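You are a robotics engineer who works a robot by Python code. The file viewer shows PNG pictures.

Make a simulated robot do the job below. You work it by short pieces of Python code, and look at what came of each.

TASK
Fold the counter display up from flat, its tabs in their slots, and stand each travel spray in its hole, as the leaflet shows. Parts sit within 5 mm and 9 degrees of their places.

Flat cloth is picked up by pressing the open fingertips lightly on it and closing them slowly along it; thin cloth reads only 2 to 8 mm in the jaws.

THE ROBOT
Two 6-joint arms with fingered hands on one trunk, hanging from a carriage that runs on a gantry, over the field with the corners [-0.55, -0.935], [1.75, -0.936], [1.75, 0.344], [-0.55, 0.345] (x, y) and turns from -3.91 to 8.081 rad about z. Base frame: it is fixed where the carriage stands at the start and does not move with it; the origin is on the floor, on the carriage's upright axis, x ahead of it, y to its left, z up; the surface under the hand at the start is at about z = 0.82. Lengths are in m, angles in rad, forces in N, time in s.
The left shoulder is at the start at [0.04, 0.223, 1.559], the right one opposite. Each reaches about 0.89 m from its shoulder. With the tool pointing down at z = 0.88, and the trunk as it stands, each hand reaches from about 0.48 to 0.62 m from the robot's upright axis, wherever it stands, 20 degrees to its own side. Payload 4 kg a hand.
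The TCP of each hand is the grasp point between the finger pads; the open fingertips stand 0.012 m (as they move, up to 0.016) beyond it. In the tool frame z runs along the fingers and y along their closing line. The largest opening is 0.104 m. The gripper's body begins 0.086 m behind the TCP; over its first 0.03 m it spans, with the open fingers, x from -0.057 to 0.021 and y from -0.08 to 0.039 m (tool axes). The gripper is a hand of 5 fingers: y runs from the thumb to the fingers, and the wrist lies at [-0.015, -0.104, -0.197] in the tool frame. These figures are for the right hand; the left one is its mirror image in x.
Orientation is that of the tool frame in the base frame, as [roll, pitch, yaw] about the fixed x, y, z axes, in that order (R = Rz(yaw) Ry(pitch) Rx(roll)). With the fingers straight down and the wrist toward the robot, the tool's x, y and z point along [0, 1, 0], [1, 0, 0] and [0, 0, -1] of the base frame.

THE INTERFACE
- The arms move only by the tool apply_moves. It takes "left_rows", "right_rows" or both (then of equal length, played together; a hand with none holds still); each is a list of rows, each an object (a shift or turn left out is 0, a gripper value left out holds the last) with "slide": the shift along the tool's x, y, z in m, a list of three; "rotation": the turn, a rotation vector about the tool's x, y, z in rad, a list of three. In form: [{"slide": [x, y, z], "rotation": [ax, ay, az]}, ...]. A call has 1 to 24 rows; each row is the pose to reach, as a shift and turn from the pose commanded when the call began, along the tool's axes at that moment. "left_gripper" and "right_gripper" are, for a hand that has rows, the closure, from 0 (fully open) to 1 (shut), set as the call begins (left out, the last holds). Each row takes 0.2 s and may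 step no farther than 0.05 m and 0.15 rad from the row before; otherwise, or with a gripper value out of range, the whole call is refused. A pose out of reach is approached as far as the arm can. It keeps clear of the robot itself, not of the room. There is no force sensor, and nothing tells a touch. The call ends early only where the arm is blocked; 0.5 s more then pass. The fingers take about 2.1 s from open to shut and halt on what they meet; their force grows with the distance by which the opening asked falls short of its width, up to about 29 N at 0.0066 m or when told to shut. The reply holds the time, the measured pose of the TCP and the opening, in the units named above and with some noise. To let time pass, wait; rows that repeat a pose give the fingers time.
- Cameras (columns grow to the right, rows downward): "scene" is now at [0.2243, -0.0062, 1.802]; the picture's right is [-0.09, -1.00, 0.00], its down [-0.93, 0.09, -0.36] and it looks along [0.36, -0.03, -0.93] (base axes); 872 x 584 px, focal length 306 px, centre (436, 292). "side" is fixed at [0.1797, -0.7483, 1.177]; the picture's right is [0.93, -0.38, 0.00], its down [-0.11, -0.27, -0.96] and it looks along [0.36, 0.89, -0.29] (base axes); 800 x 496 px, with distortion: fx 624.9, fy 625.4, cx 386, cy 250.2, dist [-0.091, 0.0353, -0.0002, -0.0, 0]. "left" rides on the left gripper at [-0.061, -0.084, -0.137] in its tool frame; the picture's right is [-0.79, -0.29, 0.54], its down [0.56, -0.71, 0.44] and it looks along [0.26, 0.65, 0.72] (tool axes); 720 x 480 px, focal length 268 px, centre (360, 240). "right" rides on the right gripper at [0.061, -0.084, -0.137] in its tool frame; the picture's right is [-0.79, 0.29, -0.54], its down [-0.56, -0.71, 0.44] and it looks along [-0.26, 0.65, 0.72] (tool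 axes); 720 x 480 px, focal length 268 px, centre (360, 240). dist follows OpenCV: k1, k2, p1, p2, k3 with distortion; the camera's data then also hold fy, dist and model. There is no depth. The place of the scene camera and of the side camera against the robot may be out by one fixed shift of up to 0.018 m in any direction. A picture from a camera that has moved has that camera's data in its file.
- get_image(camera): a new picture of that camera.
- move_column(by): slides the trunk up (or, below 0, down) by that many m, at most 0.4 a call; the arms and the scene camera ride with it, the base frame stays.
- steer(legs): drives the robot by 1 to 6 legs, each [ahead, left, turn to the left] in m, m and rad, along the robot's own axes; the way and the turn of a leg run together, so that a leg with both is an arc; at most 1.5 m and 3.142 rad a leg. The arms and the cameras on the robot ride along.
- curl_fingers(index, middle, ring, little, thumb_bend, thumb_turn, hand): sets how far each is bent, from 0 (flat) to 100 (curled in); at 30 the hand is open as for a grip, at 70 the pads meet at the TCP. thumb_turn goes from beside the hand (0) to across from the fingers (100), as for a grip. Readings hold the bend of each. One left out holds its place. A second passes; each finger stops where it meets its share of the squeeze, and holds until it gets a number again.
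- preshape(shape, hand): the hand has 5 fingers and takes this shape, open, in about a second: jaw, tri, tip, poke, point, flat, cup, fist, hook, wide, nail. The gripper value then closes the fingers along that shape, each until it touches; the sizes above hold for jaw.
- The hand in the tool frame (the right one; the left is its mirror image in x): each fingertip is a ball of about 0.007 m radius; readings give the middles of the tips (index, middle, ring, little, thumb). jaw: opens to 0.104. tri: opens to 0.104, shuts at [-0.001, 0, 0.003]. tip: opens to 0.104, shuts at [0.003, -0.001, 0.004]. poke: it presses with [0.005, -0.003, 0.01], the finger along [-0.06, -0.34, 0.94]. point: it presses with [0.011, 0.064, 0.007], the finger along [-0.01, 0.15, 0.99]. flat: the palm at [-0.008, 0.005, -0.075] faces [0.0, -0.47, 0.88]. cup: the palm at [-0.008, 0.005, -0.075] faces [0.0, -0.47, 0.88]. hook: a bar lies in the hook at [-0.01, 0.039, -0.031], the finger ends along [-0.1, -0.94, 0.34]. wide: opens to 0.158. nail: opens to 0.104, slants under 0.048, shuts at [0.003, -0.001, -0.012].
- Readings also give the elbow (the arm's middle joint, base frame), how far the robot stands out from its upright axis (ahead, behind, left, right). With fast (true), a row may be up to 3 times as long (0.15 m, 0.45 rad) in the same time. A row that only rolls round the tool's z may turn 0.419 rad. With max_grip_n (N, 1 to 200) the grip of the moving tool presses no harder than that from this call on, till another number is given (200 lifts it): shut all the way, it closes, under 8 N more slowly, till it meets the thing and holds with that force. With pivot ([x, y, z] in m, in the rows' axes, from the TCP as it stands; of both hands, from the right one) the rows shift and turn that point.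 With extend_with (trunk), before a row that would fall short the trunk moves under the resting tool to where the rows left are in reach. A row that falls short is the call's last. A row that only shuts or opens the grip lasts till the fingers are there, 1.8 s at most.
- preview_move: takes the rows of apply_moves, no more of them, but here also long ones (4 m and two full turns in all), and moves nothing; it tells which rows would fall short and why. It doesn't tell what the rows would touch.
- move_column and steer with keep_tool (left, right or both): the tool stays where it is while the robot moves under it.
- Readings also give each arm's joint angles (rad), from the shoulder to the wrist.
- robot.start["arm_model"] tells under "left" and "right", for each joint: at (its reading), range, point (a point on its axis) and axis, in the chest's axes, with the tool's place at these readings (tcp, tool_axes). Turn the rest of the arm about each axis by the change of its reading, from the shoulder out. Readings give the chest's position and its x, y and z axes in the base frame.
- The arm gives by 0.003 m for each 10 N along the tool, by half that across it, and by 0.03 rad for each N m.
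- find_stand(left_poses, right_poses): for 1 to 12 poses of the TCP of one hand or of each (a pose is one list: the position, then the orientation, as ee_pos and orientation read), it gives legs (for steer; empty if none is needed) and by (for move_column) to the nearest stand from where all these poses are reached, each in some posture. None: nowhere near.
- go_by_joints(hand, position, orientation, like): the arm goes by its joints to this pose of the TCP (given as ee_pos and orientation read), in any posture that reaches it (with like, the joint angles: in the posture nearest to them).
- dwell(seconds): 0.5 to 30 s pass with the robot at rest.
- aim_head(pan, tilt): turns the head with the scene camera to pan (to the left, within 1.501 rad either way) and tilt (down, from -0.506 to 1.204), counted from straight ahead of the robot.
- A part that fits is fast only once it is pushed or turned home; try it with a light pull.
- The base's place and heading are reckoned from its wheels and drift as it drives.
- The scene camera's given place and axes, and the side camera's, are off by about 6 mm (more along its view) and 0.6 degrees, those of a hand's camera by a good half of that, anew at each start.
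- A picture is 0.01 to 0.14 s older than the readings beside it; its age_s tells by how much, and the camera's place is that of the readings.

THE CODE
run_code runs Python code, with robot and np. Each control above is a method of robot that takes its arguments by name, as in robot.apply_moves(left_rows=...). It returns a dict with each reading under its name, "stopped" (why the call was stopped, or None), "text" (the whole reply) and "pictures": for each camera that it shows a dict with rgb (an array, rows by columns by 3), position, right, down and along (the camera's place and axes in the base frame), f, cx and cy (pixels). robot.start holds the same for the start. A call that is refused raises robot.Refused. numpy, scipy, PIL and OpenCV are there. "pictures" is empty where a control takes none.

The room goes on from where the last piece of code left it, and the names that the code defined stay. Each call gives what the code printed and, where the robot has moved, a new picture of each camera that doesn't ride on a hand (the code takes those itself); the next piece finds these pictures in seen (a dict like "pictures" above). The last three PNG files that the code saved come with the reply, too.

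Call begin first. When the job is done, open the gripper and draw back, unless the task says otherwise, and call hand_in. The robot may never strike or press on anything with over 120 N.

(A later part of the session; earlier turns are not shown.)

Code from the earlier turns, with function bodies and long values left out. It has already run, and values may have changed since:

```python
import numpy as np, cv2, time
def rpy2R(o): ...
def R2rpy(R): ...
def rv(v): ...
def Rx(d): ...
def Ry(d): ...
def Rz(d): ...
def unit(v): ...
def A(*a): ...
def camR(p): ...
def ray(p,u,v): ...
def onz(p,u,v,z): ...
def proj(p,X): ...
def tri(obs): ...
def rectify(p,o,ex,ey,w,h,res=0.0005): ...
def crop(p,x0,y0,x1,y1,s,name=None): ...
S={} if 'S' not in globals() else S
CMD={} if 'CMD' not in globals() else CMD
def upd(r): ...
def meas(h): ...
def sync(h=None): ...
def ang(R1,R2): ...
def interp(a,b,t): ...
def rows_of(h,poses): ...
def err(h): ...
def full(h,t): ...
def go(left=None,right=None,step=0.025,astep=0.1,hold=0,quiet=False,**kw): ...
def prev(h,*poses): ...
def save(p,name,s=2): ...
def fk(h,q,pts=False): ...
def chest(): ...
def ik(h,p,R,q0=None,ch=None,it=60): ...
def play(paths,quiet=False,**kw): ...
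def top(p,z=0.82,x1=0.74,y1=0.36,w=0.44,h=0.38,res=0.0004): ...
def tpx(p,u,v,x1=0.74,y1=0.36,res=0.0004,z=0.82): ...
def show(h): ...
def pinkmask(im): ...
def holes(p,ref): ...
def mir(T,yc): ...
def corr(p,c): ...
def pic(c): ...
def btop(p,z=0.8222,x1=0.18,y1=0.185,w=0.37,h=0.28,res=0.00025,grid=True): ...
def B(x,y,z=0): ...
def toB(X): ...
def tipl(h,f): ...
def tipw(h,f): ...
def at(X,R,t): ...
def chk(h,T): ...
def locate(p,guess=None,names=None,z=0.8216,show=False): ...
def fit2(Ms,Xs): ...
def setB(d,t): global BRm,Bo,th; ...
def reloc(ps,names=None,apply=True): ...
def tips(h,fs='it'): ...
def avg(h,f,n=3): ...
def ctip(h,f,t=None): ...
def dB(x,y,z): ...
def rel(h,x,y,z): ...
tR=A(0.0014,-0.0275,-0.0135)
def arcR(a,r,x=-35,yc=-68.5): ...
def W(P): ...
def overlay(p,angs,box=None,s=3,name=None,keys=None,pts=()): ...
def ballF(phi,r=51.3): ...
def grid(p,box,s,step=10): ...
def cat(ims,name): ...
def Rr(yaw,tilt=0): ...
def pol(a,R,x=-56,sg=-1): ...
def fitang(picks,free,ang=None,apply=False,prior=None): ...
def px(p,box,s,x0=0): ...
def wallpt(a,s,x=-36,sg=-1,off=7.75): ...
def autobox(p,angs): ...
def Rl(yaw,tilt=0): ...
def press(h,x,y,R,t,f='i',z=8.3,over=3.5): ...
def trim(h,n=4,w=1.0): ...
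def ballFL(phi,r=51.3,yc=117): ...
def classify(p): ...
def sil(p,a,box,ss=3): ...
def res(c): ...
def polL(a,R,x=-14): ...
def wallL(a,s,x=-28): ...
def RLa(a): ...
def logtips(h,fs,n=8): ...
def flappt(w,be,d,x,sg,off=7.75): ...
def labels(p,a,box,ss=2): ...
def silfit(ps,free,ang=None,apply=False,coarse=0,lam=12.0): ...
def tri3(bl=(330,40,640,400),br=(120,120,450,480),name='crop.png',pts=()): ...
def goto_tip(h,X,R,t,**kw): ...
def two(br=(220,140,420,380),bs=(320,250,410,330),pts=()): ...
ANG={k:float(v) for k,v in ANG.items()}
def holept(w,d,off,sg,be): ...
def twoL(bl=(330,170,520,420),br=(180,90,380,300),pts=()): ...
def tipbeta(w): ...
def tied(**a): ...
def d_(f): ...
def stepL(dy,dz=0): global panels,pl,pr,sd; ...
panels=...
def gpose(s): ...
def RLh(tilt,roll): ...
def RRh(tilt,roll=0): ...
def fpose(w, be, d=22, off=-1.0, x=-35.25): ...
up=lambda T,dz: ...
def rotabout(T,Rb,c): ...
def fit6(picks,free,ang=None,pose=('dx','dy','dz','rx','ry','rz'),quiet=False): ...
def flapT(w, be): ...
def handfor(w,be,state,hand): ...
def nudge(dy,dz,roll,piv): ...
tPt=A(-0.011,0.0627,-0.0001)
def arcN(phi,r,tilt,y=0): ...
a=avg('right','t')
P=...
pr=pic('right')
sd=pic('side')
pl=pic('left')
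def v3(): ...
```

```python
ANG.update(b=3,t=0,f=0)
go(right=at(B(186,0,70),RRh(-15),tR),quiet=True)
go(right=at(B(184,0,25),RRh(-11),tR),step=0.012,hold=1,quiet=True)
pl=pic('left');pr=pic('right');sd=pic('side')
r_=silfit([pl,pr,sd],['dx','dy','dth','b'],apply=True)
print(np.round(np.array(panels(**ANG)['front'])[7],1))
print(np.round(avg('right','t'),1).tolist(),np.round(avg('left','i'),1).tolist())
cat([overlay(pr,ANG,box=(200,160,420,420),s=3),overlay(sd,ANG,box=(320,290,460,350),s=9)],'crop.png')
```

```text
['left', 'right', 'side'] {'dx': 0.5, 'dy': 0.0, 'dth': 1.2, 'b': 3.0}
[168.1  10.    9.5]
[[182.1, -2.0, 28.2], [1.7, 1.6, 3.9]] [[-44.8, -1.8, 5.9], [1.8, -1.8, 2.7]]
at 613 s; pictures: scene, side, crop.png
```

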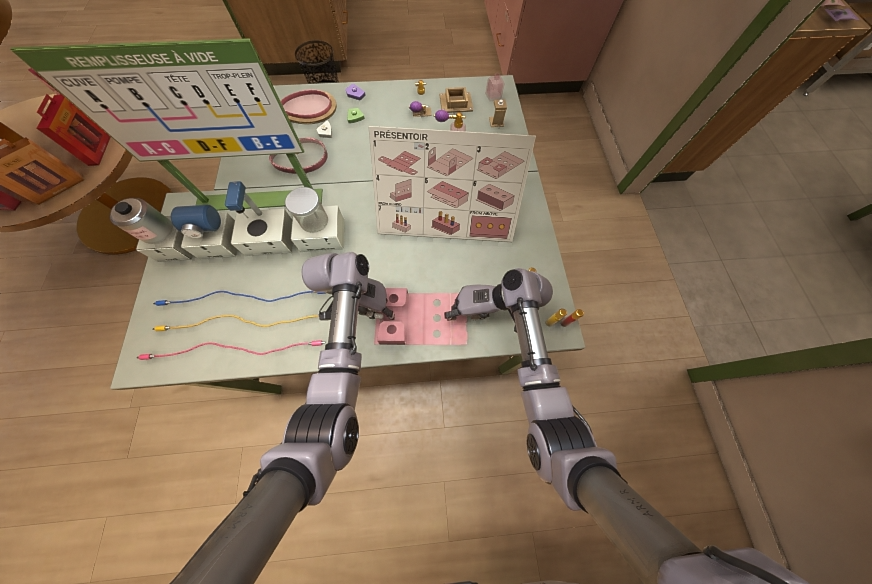

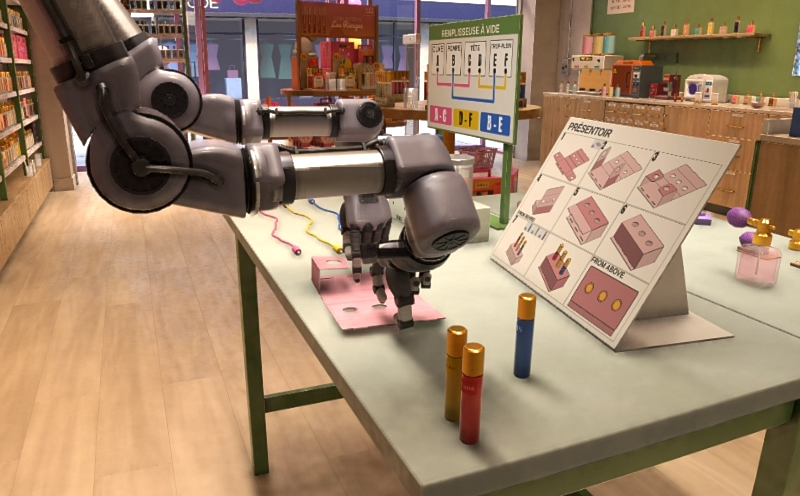

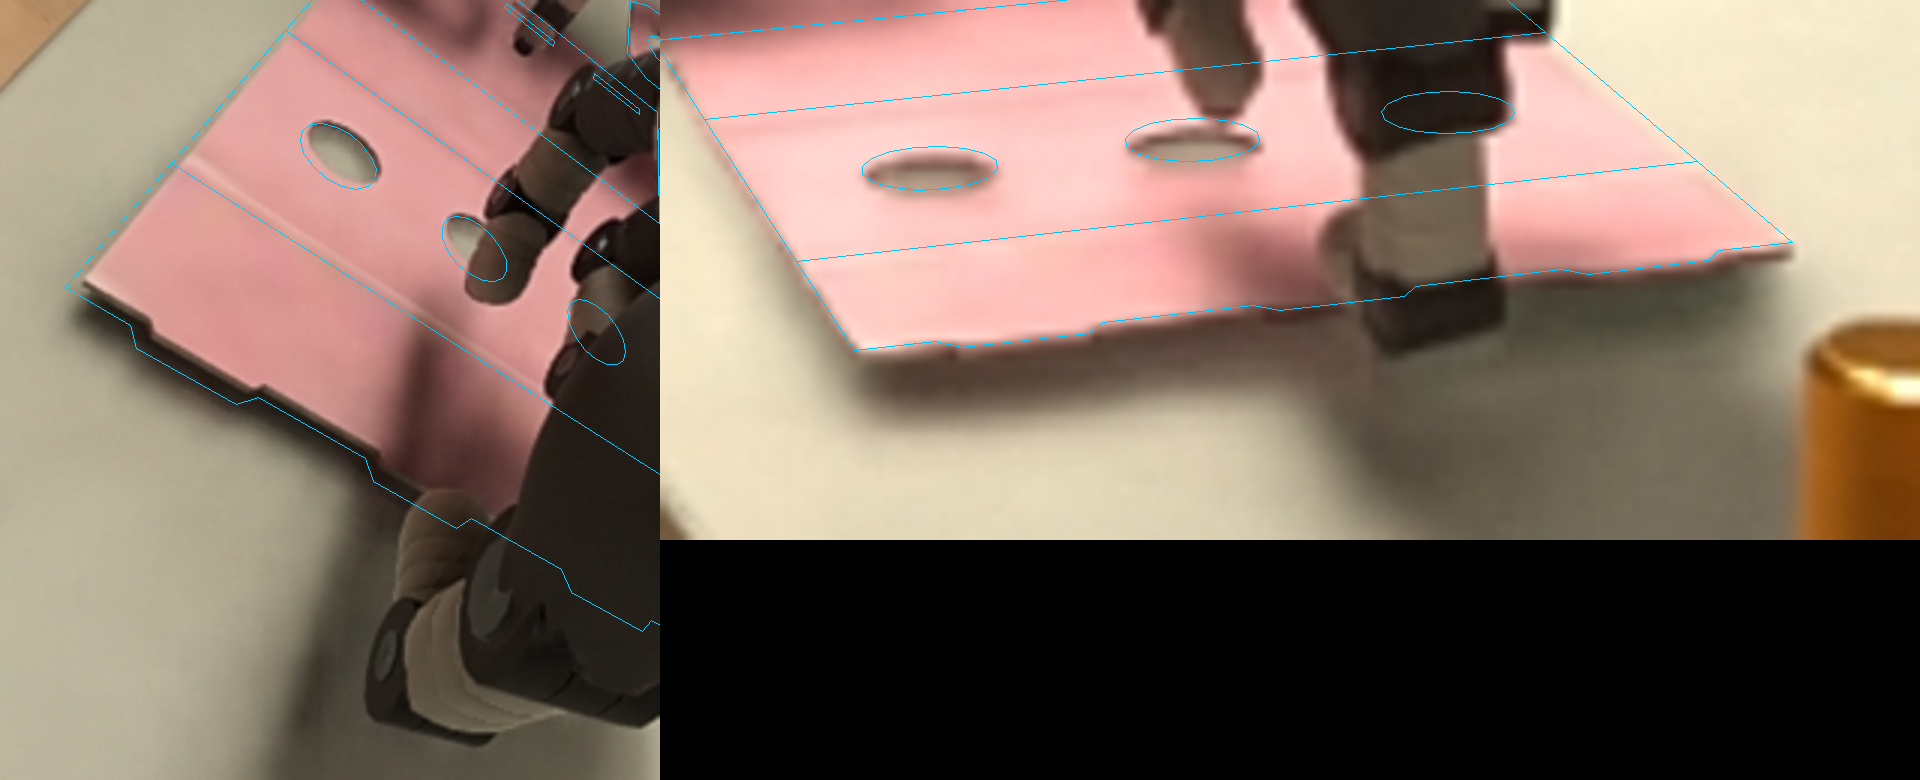

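```python
go(right=at(B(182,0,4.8),RRh(-10),tR),step=0.005,hold=1,quiet=True)
print(np.round(avg('right','t',n=1),1).tolist())
P=[(178,4.8,-10),(175,4.8,-10),(172,4.8,-10),(170,4.8,-10),(168,4.8,-10),(166,4.8,-10),(166,4.8,-10)]
play({'right':[at(B(x,0,z),RRh(t_),tR) for x,z,t_ in P]},quiet=True)
pr=pic('right');sd=pic('side')
print(np.round(avg('right','t',n=1),1).tolist(),np.round(toB(tipw('left','i')),1)); show('right')
cat([overlay(pr,ANG,box=(250,260,400,420),s=5,pts=[tipw('right','t')]),overlay(sd,ANG,box=(320,290,460,350),s=8)],'crop.png')
```

```text
[[182.6, 0.3, 5.9], [-0.0, -0.2, 1.8]]
[[171.1, 2.1, 6.7], [0.8, -3.2, 3.2]] [-44.6  -3.1   7. ]
right nail [63.0, 93.0, 95.0, 96.0, 40.0, 100.0] 0.042 [[8.2, 26.7, -13.0], [-10.0, -4.1, -46.6], [-25.1, -6.8, -55.0], [-42.3, -8.6, -61.9], [0.2, -29.8, -12.3]]
at 616 s; pictures: scene, side, crop.png
```

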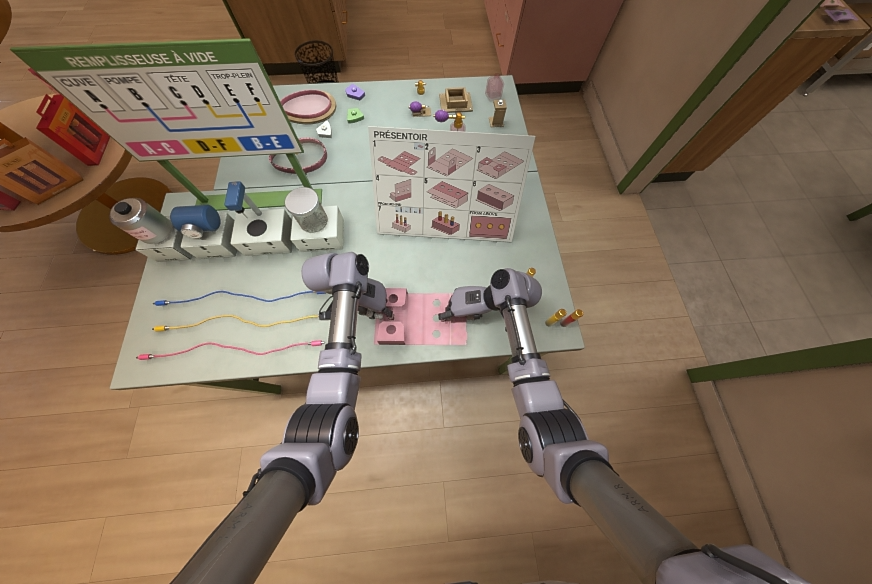

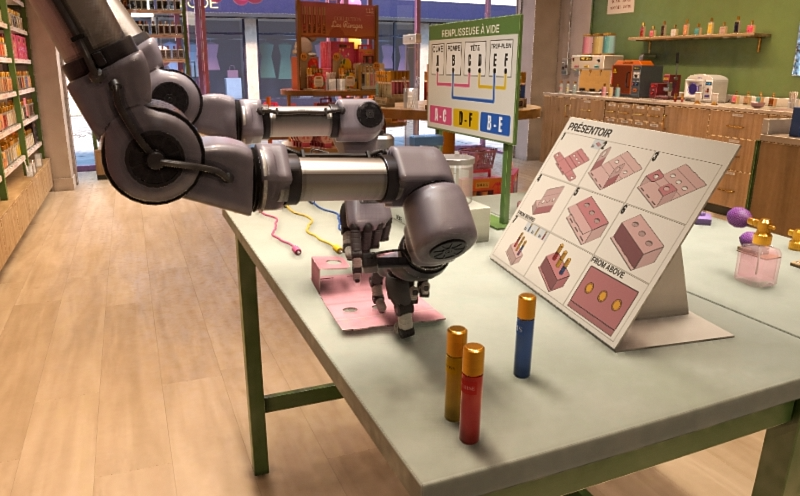

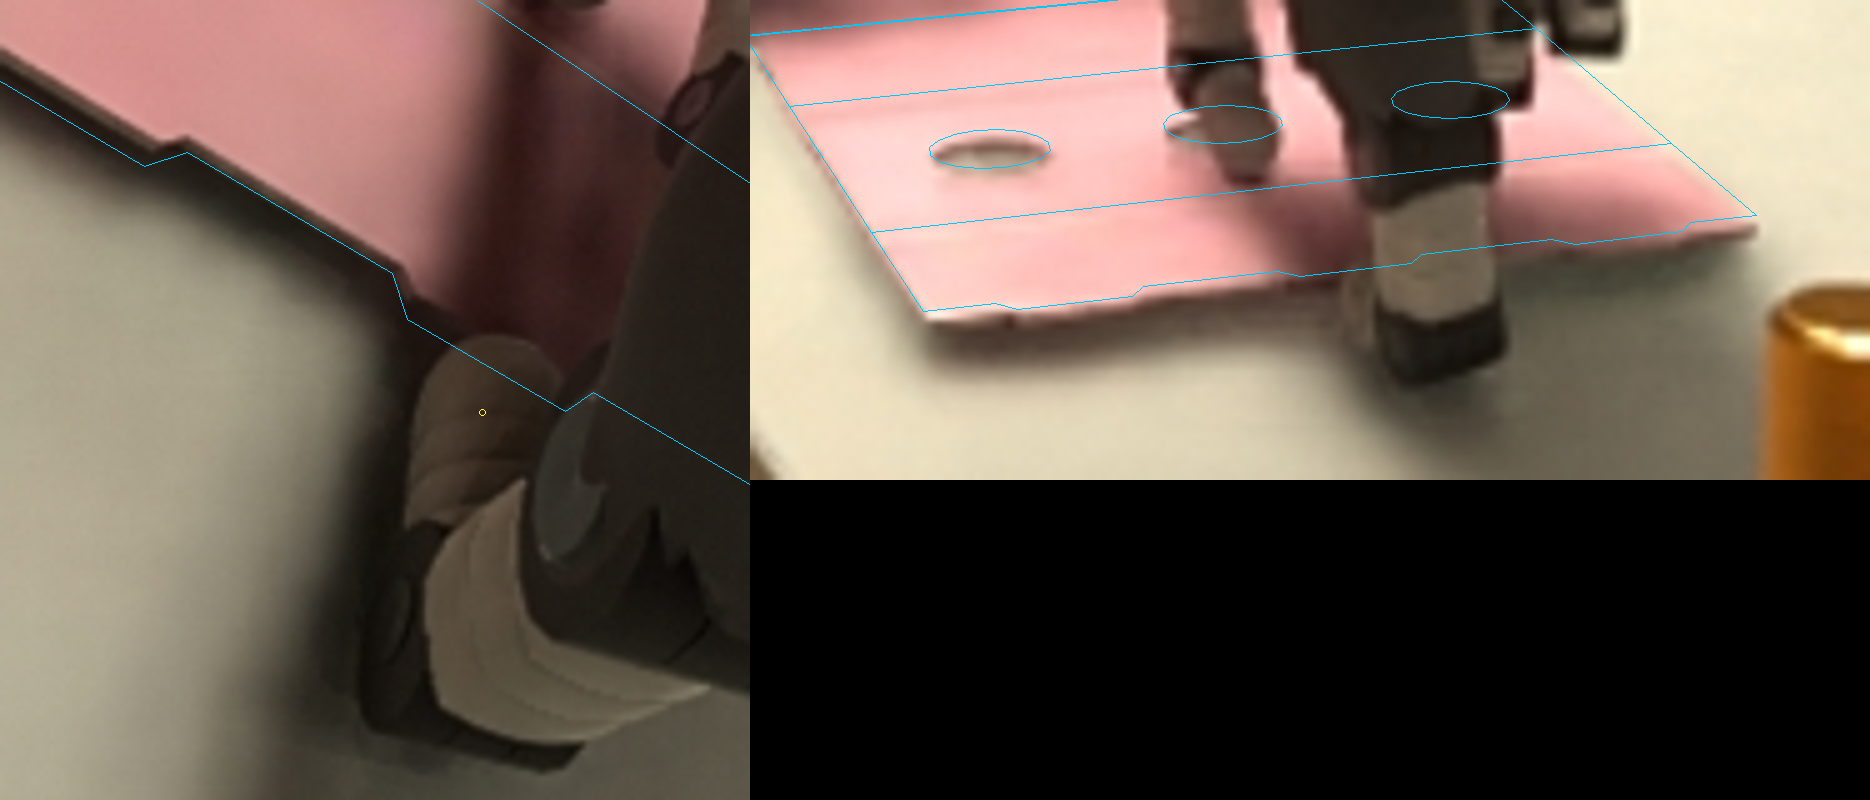

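```python
P=[(3,167,-11),(5,167.5,-14),(7.5,167.5,-18),(10,167.5,-21),(13,167.3,-24),(13,167.3,-24)]
play({'right':[arcN(*p) for p in P]},quiet=True)
pr=pic('right');sd=pic('side')
a=avg('right','t',n=1); print(np.round(a,1).tolist(),np.hypot(a[0][0],a[0][2]),np.round(toB(tipw('left','i')),1)); show('right')
ANG.update(b=9,t=4,f=1.5)
cat([overlay(pr,ANG,box=(200,210,400,420),s=3.8,pts=[tipw('right','t')]),overlay(sd,ANG,box=(320,270,460,350),s=8)],'crop.png')
```

```text
[[163.4, -0.2, 36.3], [0.1, 0.4, 0.1]] 167.3995125213056 [-45.9  -3.2   6.2]
right nail [63.0, 93.0, 95.0, 96.0, 42.0, 100.0] 0.0409 [[8.2, 26.7, -13.0], [-10.0, -4.1, -46.6], [-25.1, -6.8, -55.0], [-42.3, -8.6, -61.9], [1.6, -28.8, -12.6]]
at 617 s; pictures: scene, side, crop.png
```

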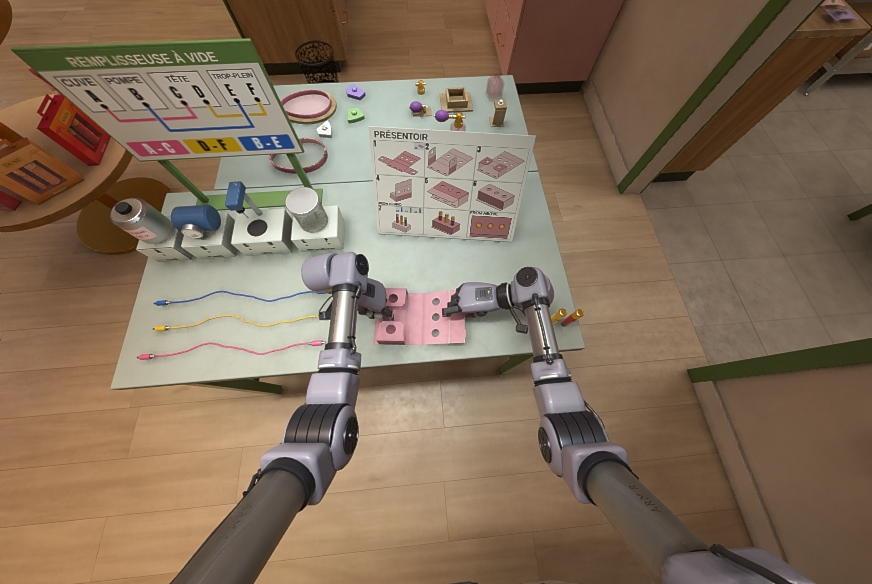

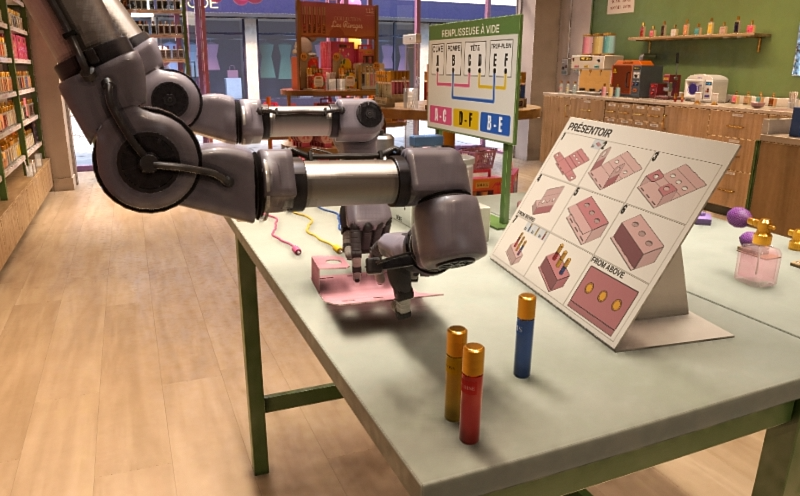

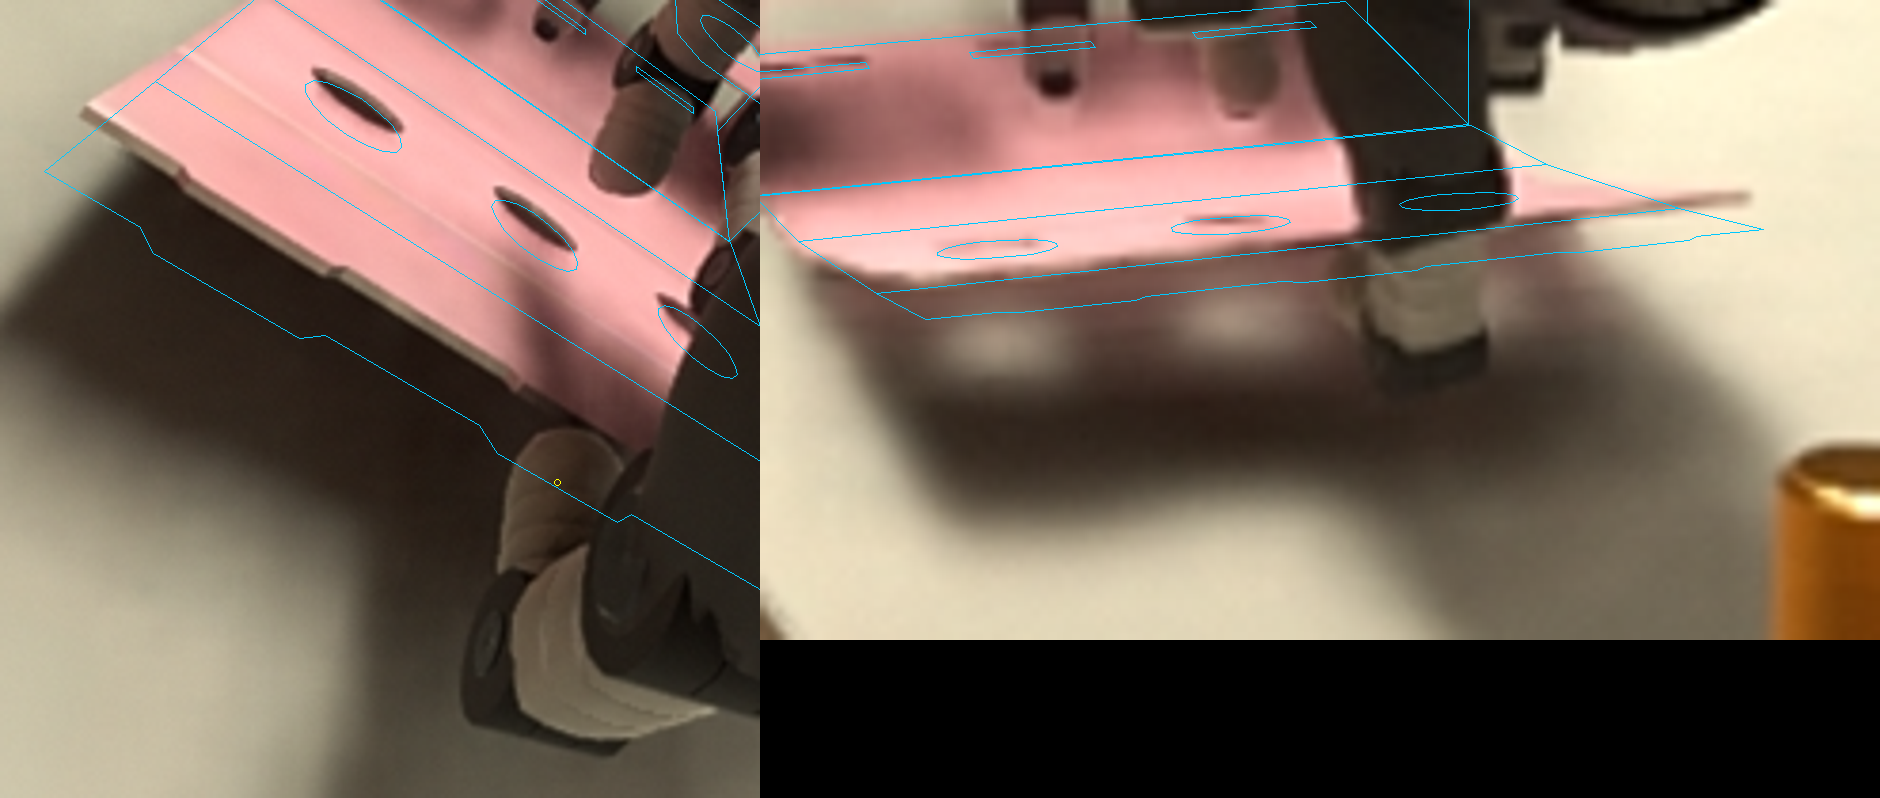

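```python
P=[(13,164,-25),(13,161,-26),(13.5,158,-27),(14.5,156,-28),(17,155,-29),(20,154.5,-30),(23,154,-30),(26,153.5,-30),(30,153,-30),(30,153,-30)]
play({'right':[arcN(*p) for p in P]},quiet=True)
pr=pic('right');sd=pic('side');pl=pic('left')
a=avg('right','t',n=1); print(np.round(a,1).tolist(),np.hypot(a[0][0],a[0][2]),np.round(toB(tipw('left','i')),1)); show('right')
ANG.update(b=23,t=13,f=3)
v3()
```

```text
[[131.2, -1.7, 76.4], [-1.3, 2.1, 1.3]] 151.8418623044381 [-45.4  -3.2   7. ]
right nail [63.0, 93.0, 95.0, 96.0, 41.0, 100.0] 0.0415 [[8.2, 26.7, -13.0], [-10.0, -4.1, -46.6], [-25.1, -6.8, -55.0], [-42.3, -8.6, -61.9], [1.6, -28.8, -12.6]]
at 619 s; pictures: scene, side, crop.png
```

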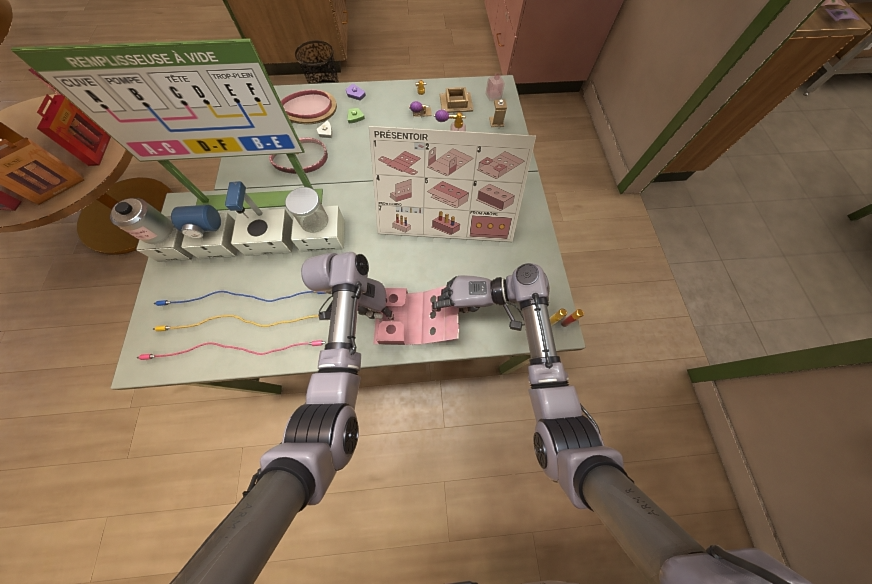

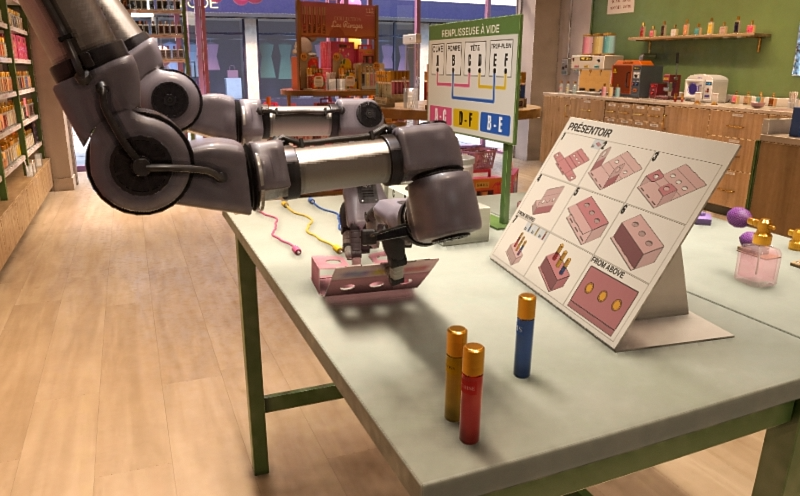

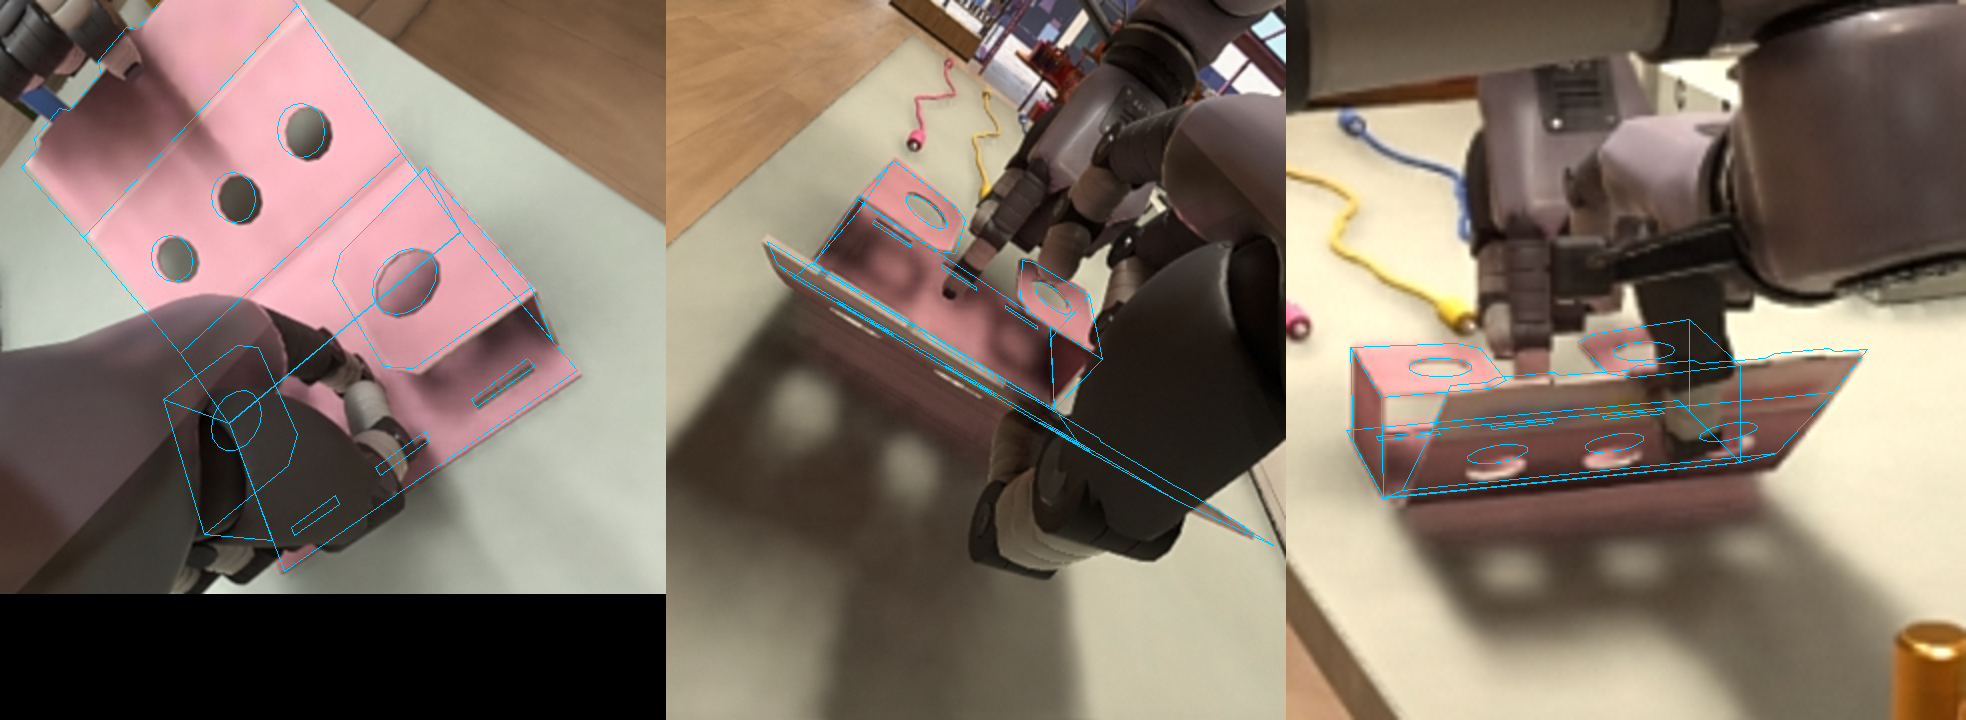

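```python
def chainpt(b,t,f,panel='f',s=28,off=7.0):
    u=lambda a:np.array([np.cos(np.radians(a)),np.sin(np.radians(a))])
    p=np.array([0,0.75]); a=b
    if panel in 'tf': p=p+47.3*u(b); a=b+t
    if panel=='f': p=p+75.2*u(b+t); a=b+t+f
    return p+s*u(a)+off*u(a-90)
def cp(b,t,f,tilt,panel='f',s=28,tip=None,y=0,off=7.0):
    x,z=chainpt(b,t,f,panel,s,off); return at(B(x,y,z),RRh(tilt),tR if tip is None else tip)
print(chainpt(20,17,5))
r_=silfit([pl,pr,sd],['b','t','f'],apply=True)
print(prev('right',cp(35,22,5,-35),cp(50,28,6,-40),cp(60,31,7,-45),cp(70,34,7,-45),cp(80,36,7,-45),cp(90,38,7,-45)))
P=[(ANG['b']+(50-ANG['b'])*s,ANG['t']+(28-ANG['t'])*s,ANG['f']+(6-ANG['f'])*s,-30-10*s) for s in np.linspace(0.1,1,10)]
play({'right':[cp(*p) for p in P+[P[-1]]]},quiet=True)
pr=pic('right');sd=pic('side');pl=pic('left')
print(np.round(toB(tipw('right','t')),1),np.round(toB(tipw('left','i')),1))
ANG.update(b=50,t=28,f=6)
r_=silfit([pl,pr,sd],['b','t','f'],apply=True)
def v3(): cat([overlay(pl,ANG,box=(150,0,520,330),s=1.8),overlay(pr,ANG,box=(170,120,480,480),s=2.0),overlay(sd,ANG,box=(295,150,465,330),s=4.0)],'crop.png')
v3()
```

```text
[129.9968  75.7177]
['left', 'right', 'side'] {'b': 18.0, 't': 19.0, 'f': 4.5}
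right hand would fall short: row 4, 5, 6 (row 4: the arm would meet the robot's body; short by 0.008 m and 0.0 rad; the last pose is in reach with the trunk moved by 0.05 m; with extend_with the robot looks for a place from which the rows are in reach)
right fingertips at the last pose, as now bent (base frame): [[0.509, 0.237, 0.991], [0.522, 0.189, 0.994], [0.537, 0.18, 0.998], [0.553, 0.172, 1.001], [0.512, 0.196, 0.952]]
[ 55.3   2.  138.5] [-44.8  -3.1   6.8]
['left', 'right', 'side'] {'b': 54.0, 't': 27.0, 'f': -7.5}
at 622 s; pictures: scene, side, crop.png
```

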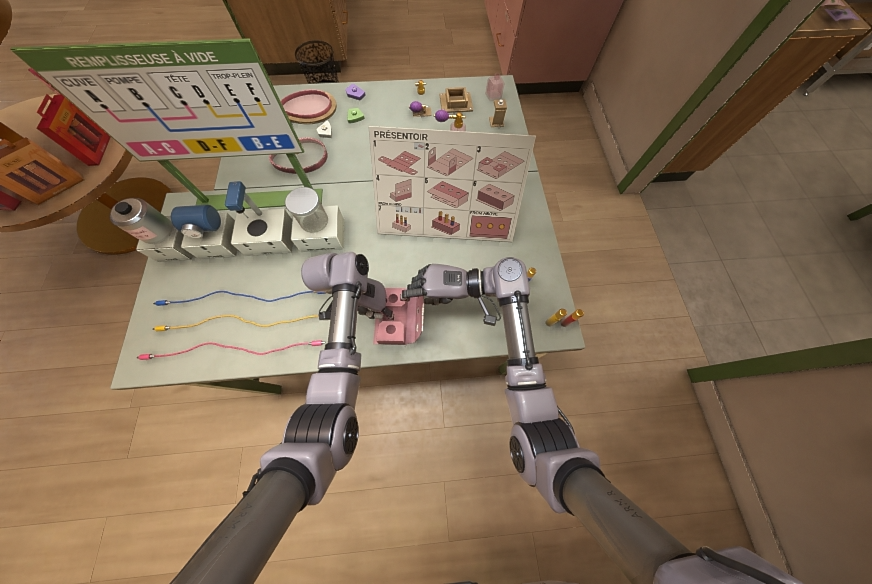

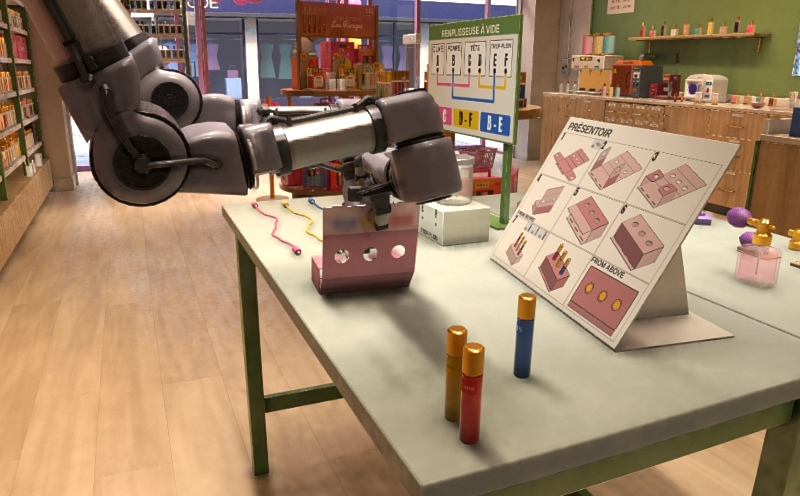

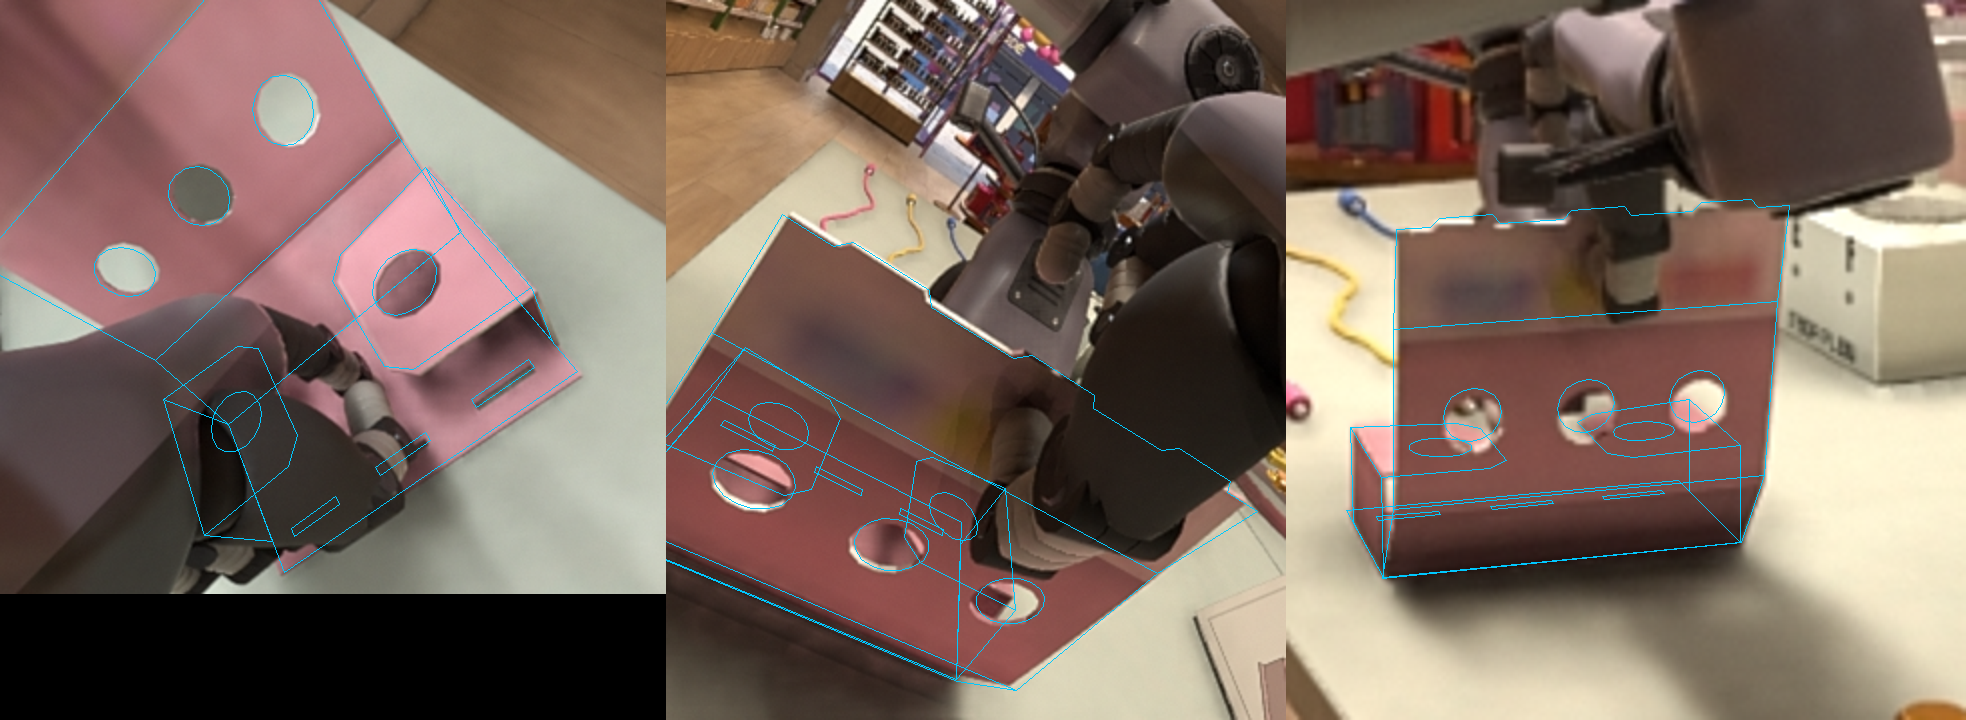

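```python
ANG.update(b=50,t=29,f=5)
Xh=CMD['left'][0]+CMD['left'][1]@tPt
print(np.round(toB(Xh),1))
play({'left':[at(Xh+dB(-1.3*s,0,0),RLh(15-13*s,0),tPt) for s in (0.2,0.4,0.6,0.8,1,1)]},quiet=True)
print(np.round(avg('left','i',n=1),1).tolist(),S['left_fingertips'][0])
keepL,keepR=CMD['left'],CMD['right']
r=robot.steer(legs=[[0.0,0.07,0]],keep_tool='both'); upd(r); print(r['stopped'],chest()[0])
for h,k in (('left',keepL),('right',keepR)): print(h,np.round((meas(h)[0]-k[0])*1000,1))
print(np.round(toB(tipw('left','i')),1),np.round(toB(tipw('right','t')),1))
pr=pic('right');sd=pic('side');pl=pic('left')
def v3(): cat([overlay(pl,ANG,box=(150,0,520,330),s=1.8),overlay(pr,ANG,box=(170,120,480,480),s=2.0),overlay(sd,ANG,box=(295,150,465,330),s=4.0)],'crop.png')
v3()
```

```text
[-47.3  -3.5   2.5]
[[-46.2, -3.5, 7.0], [1.2, -0.9, 4.3]] [-0.0121, 0.0644, 0.0]
None [0.0245 0.1703 1.4129]
left [ 1.  -1.1  4.4]
right [-0.4  3.1  0.9]
[-48.3  -1.6   7.8] [ 53.2   0.2 139.4]
at 626 s; pictures: scene, side, crop.png
```

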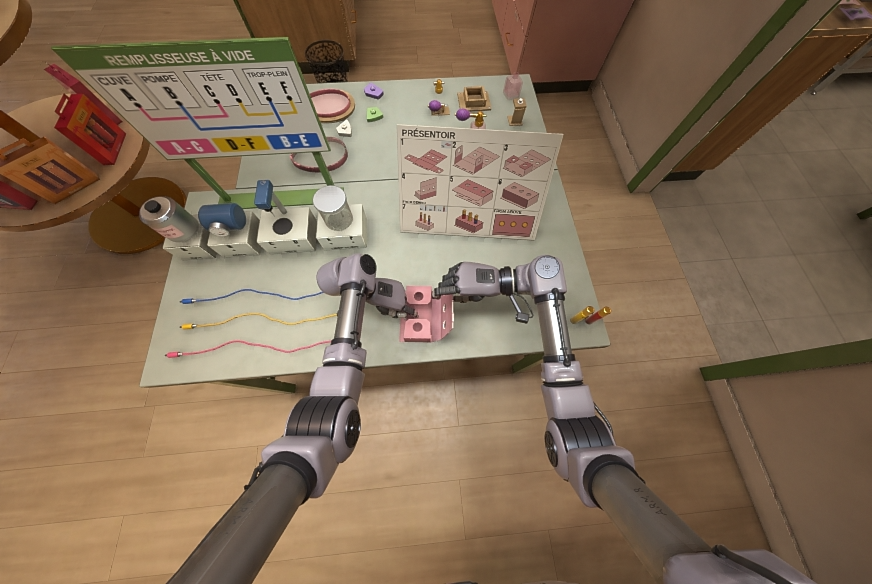

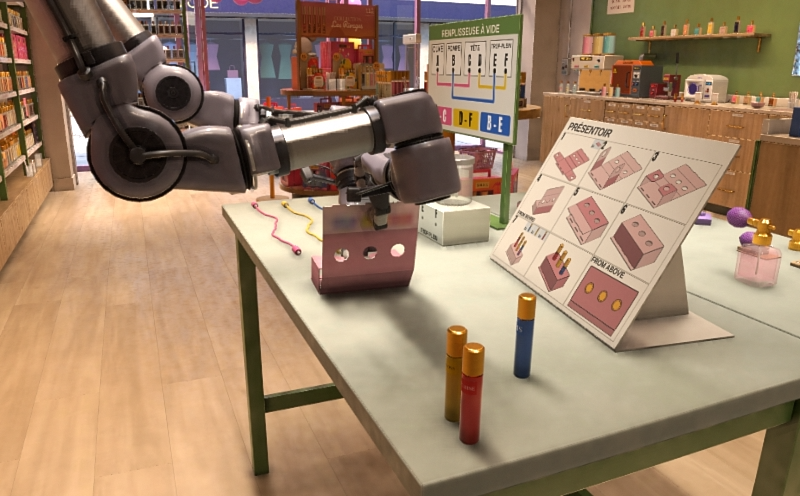

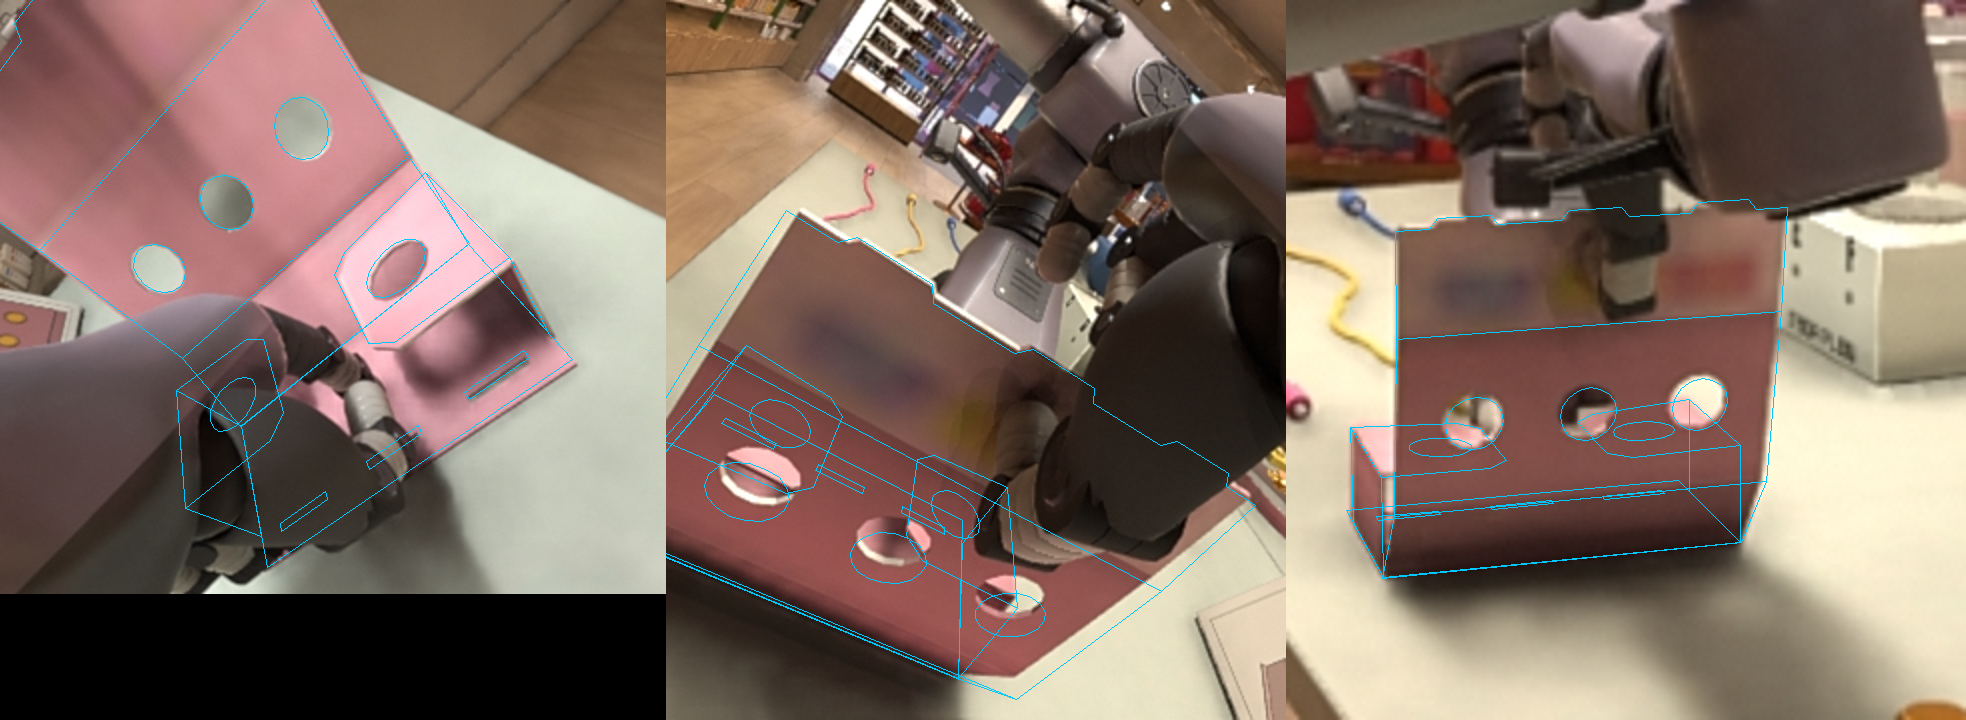

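```python
a0=avg('left','i',n=3); print(np.round(a0,1).tolist(),S['left_fingertips'][0])
go(left=rel('left',0,0,2),hold=1,quiet=True)
a1=avg('left','i',n=3); print(np.round(a1,1).tolist(),S['left_fingertips'][0])
go(left=rel('left',0,0,-2),hold=1,quiet=True)
a2=avg('left','i',n=3); print(np.round(a2,1).tolist(),S['left_fingertips'][0], np.round(err('right')[0],1))
```

```text
[[-48.3, -1.6, 7.8], [1.0, -1.1, 4.4]] [-0.0101, 0.062, -0.0002]
[[-52.2, -2.3, 8.1], [0.7, -0.1, 3.6]] [-0.0104, 0.0591, 0.0011]
[[-50.8, -2.9, 8.0], [0.6, -0.9, 3.8]] [-0.0109, 0.0597, -0.0006] [-0.5  3.4  0.9]
at 627 s; pictures: scene, side
```

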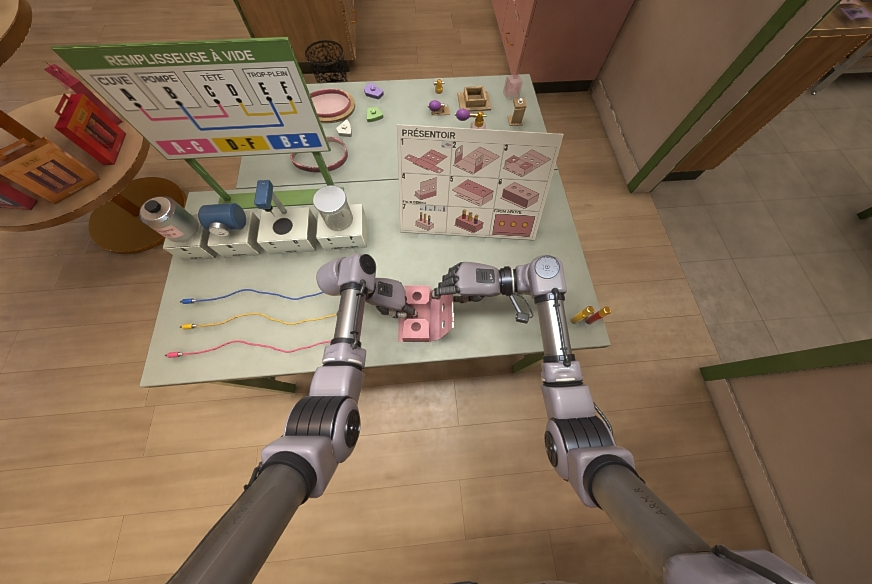

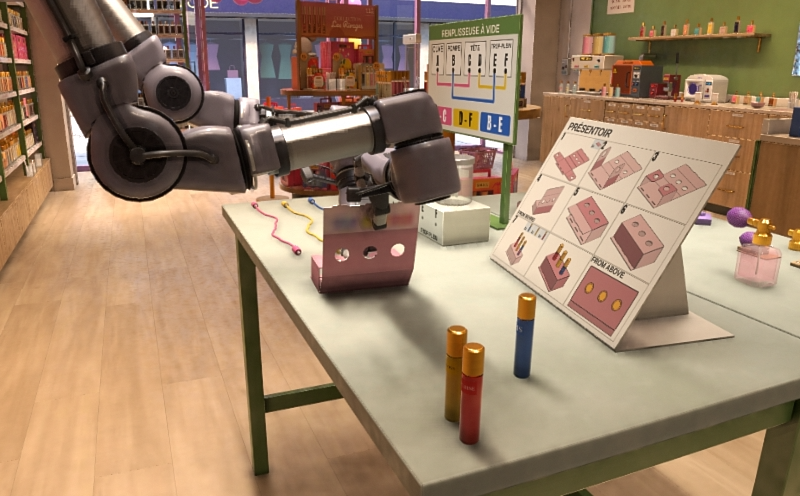

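```python
sync()
go(left=rel('left',0,0,-3.2),step=0.002,hold=1,quiet=True)
print(np.round(avg('left','i',n=2),1).tolist(),S['left_fingertips'][0])
pr=pic('right');sd=pic('side');pl=pic('left')
fl=px(pl,(150,0,520,330),1.8,0)
r_=silfit([pl,pr,sd],['dx','dy','dth'],apply=True)
v3()
```

```text
[[-47.6, -3.7, 6.1], [0.2, 1.4, 1.6]] [-0.0117, 0.0643, -0.0002]
['left', 'right', 'side'] {'dx': -3.2, 'dy': 0.5, 'dth': 0.9}
at 628 s; pictures: scene, side, crop.png
```

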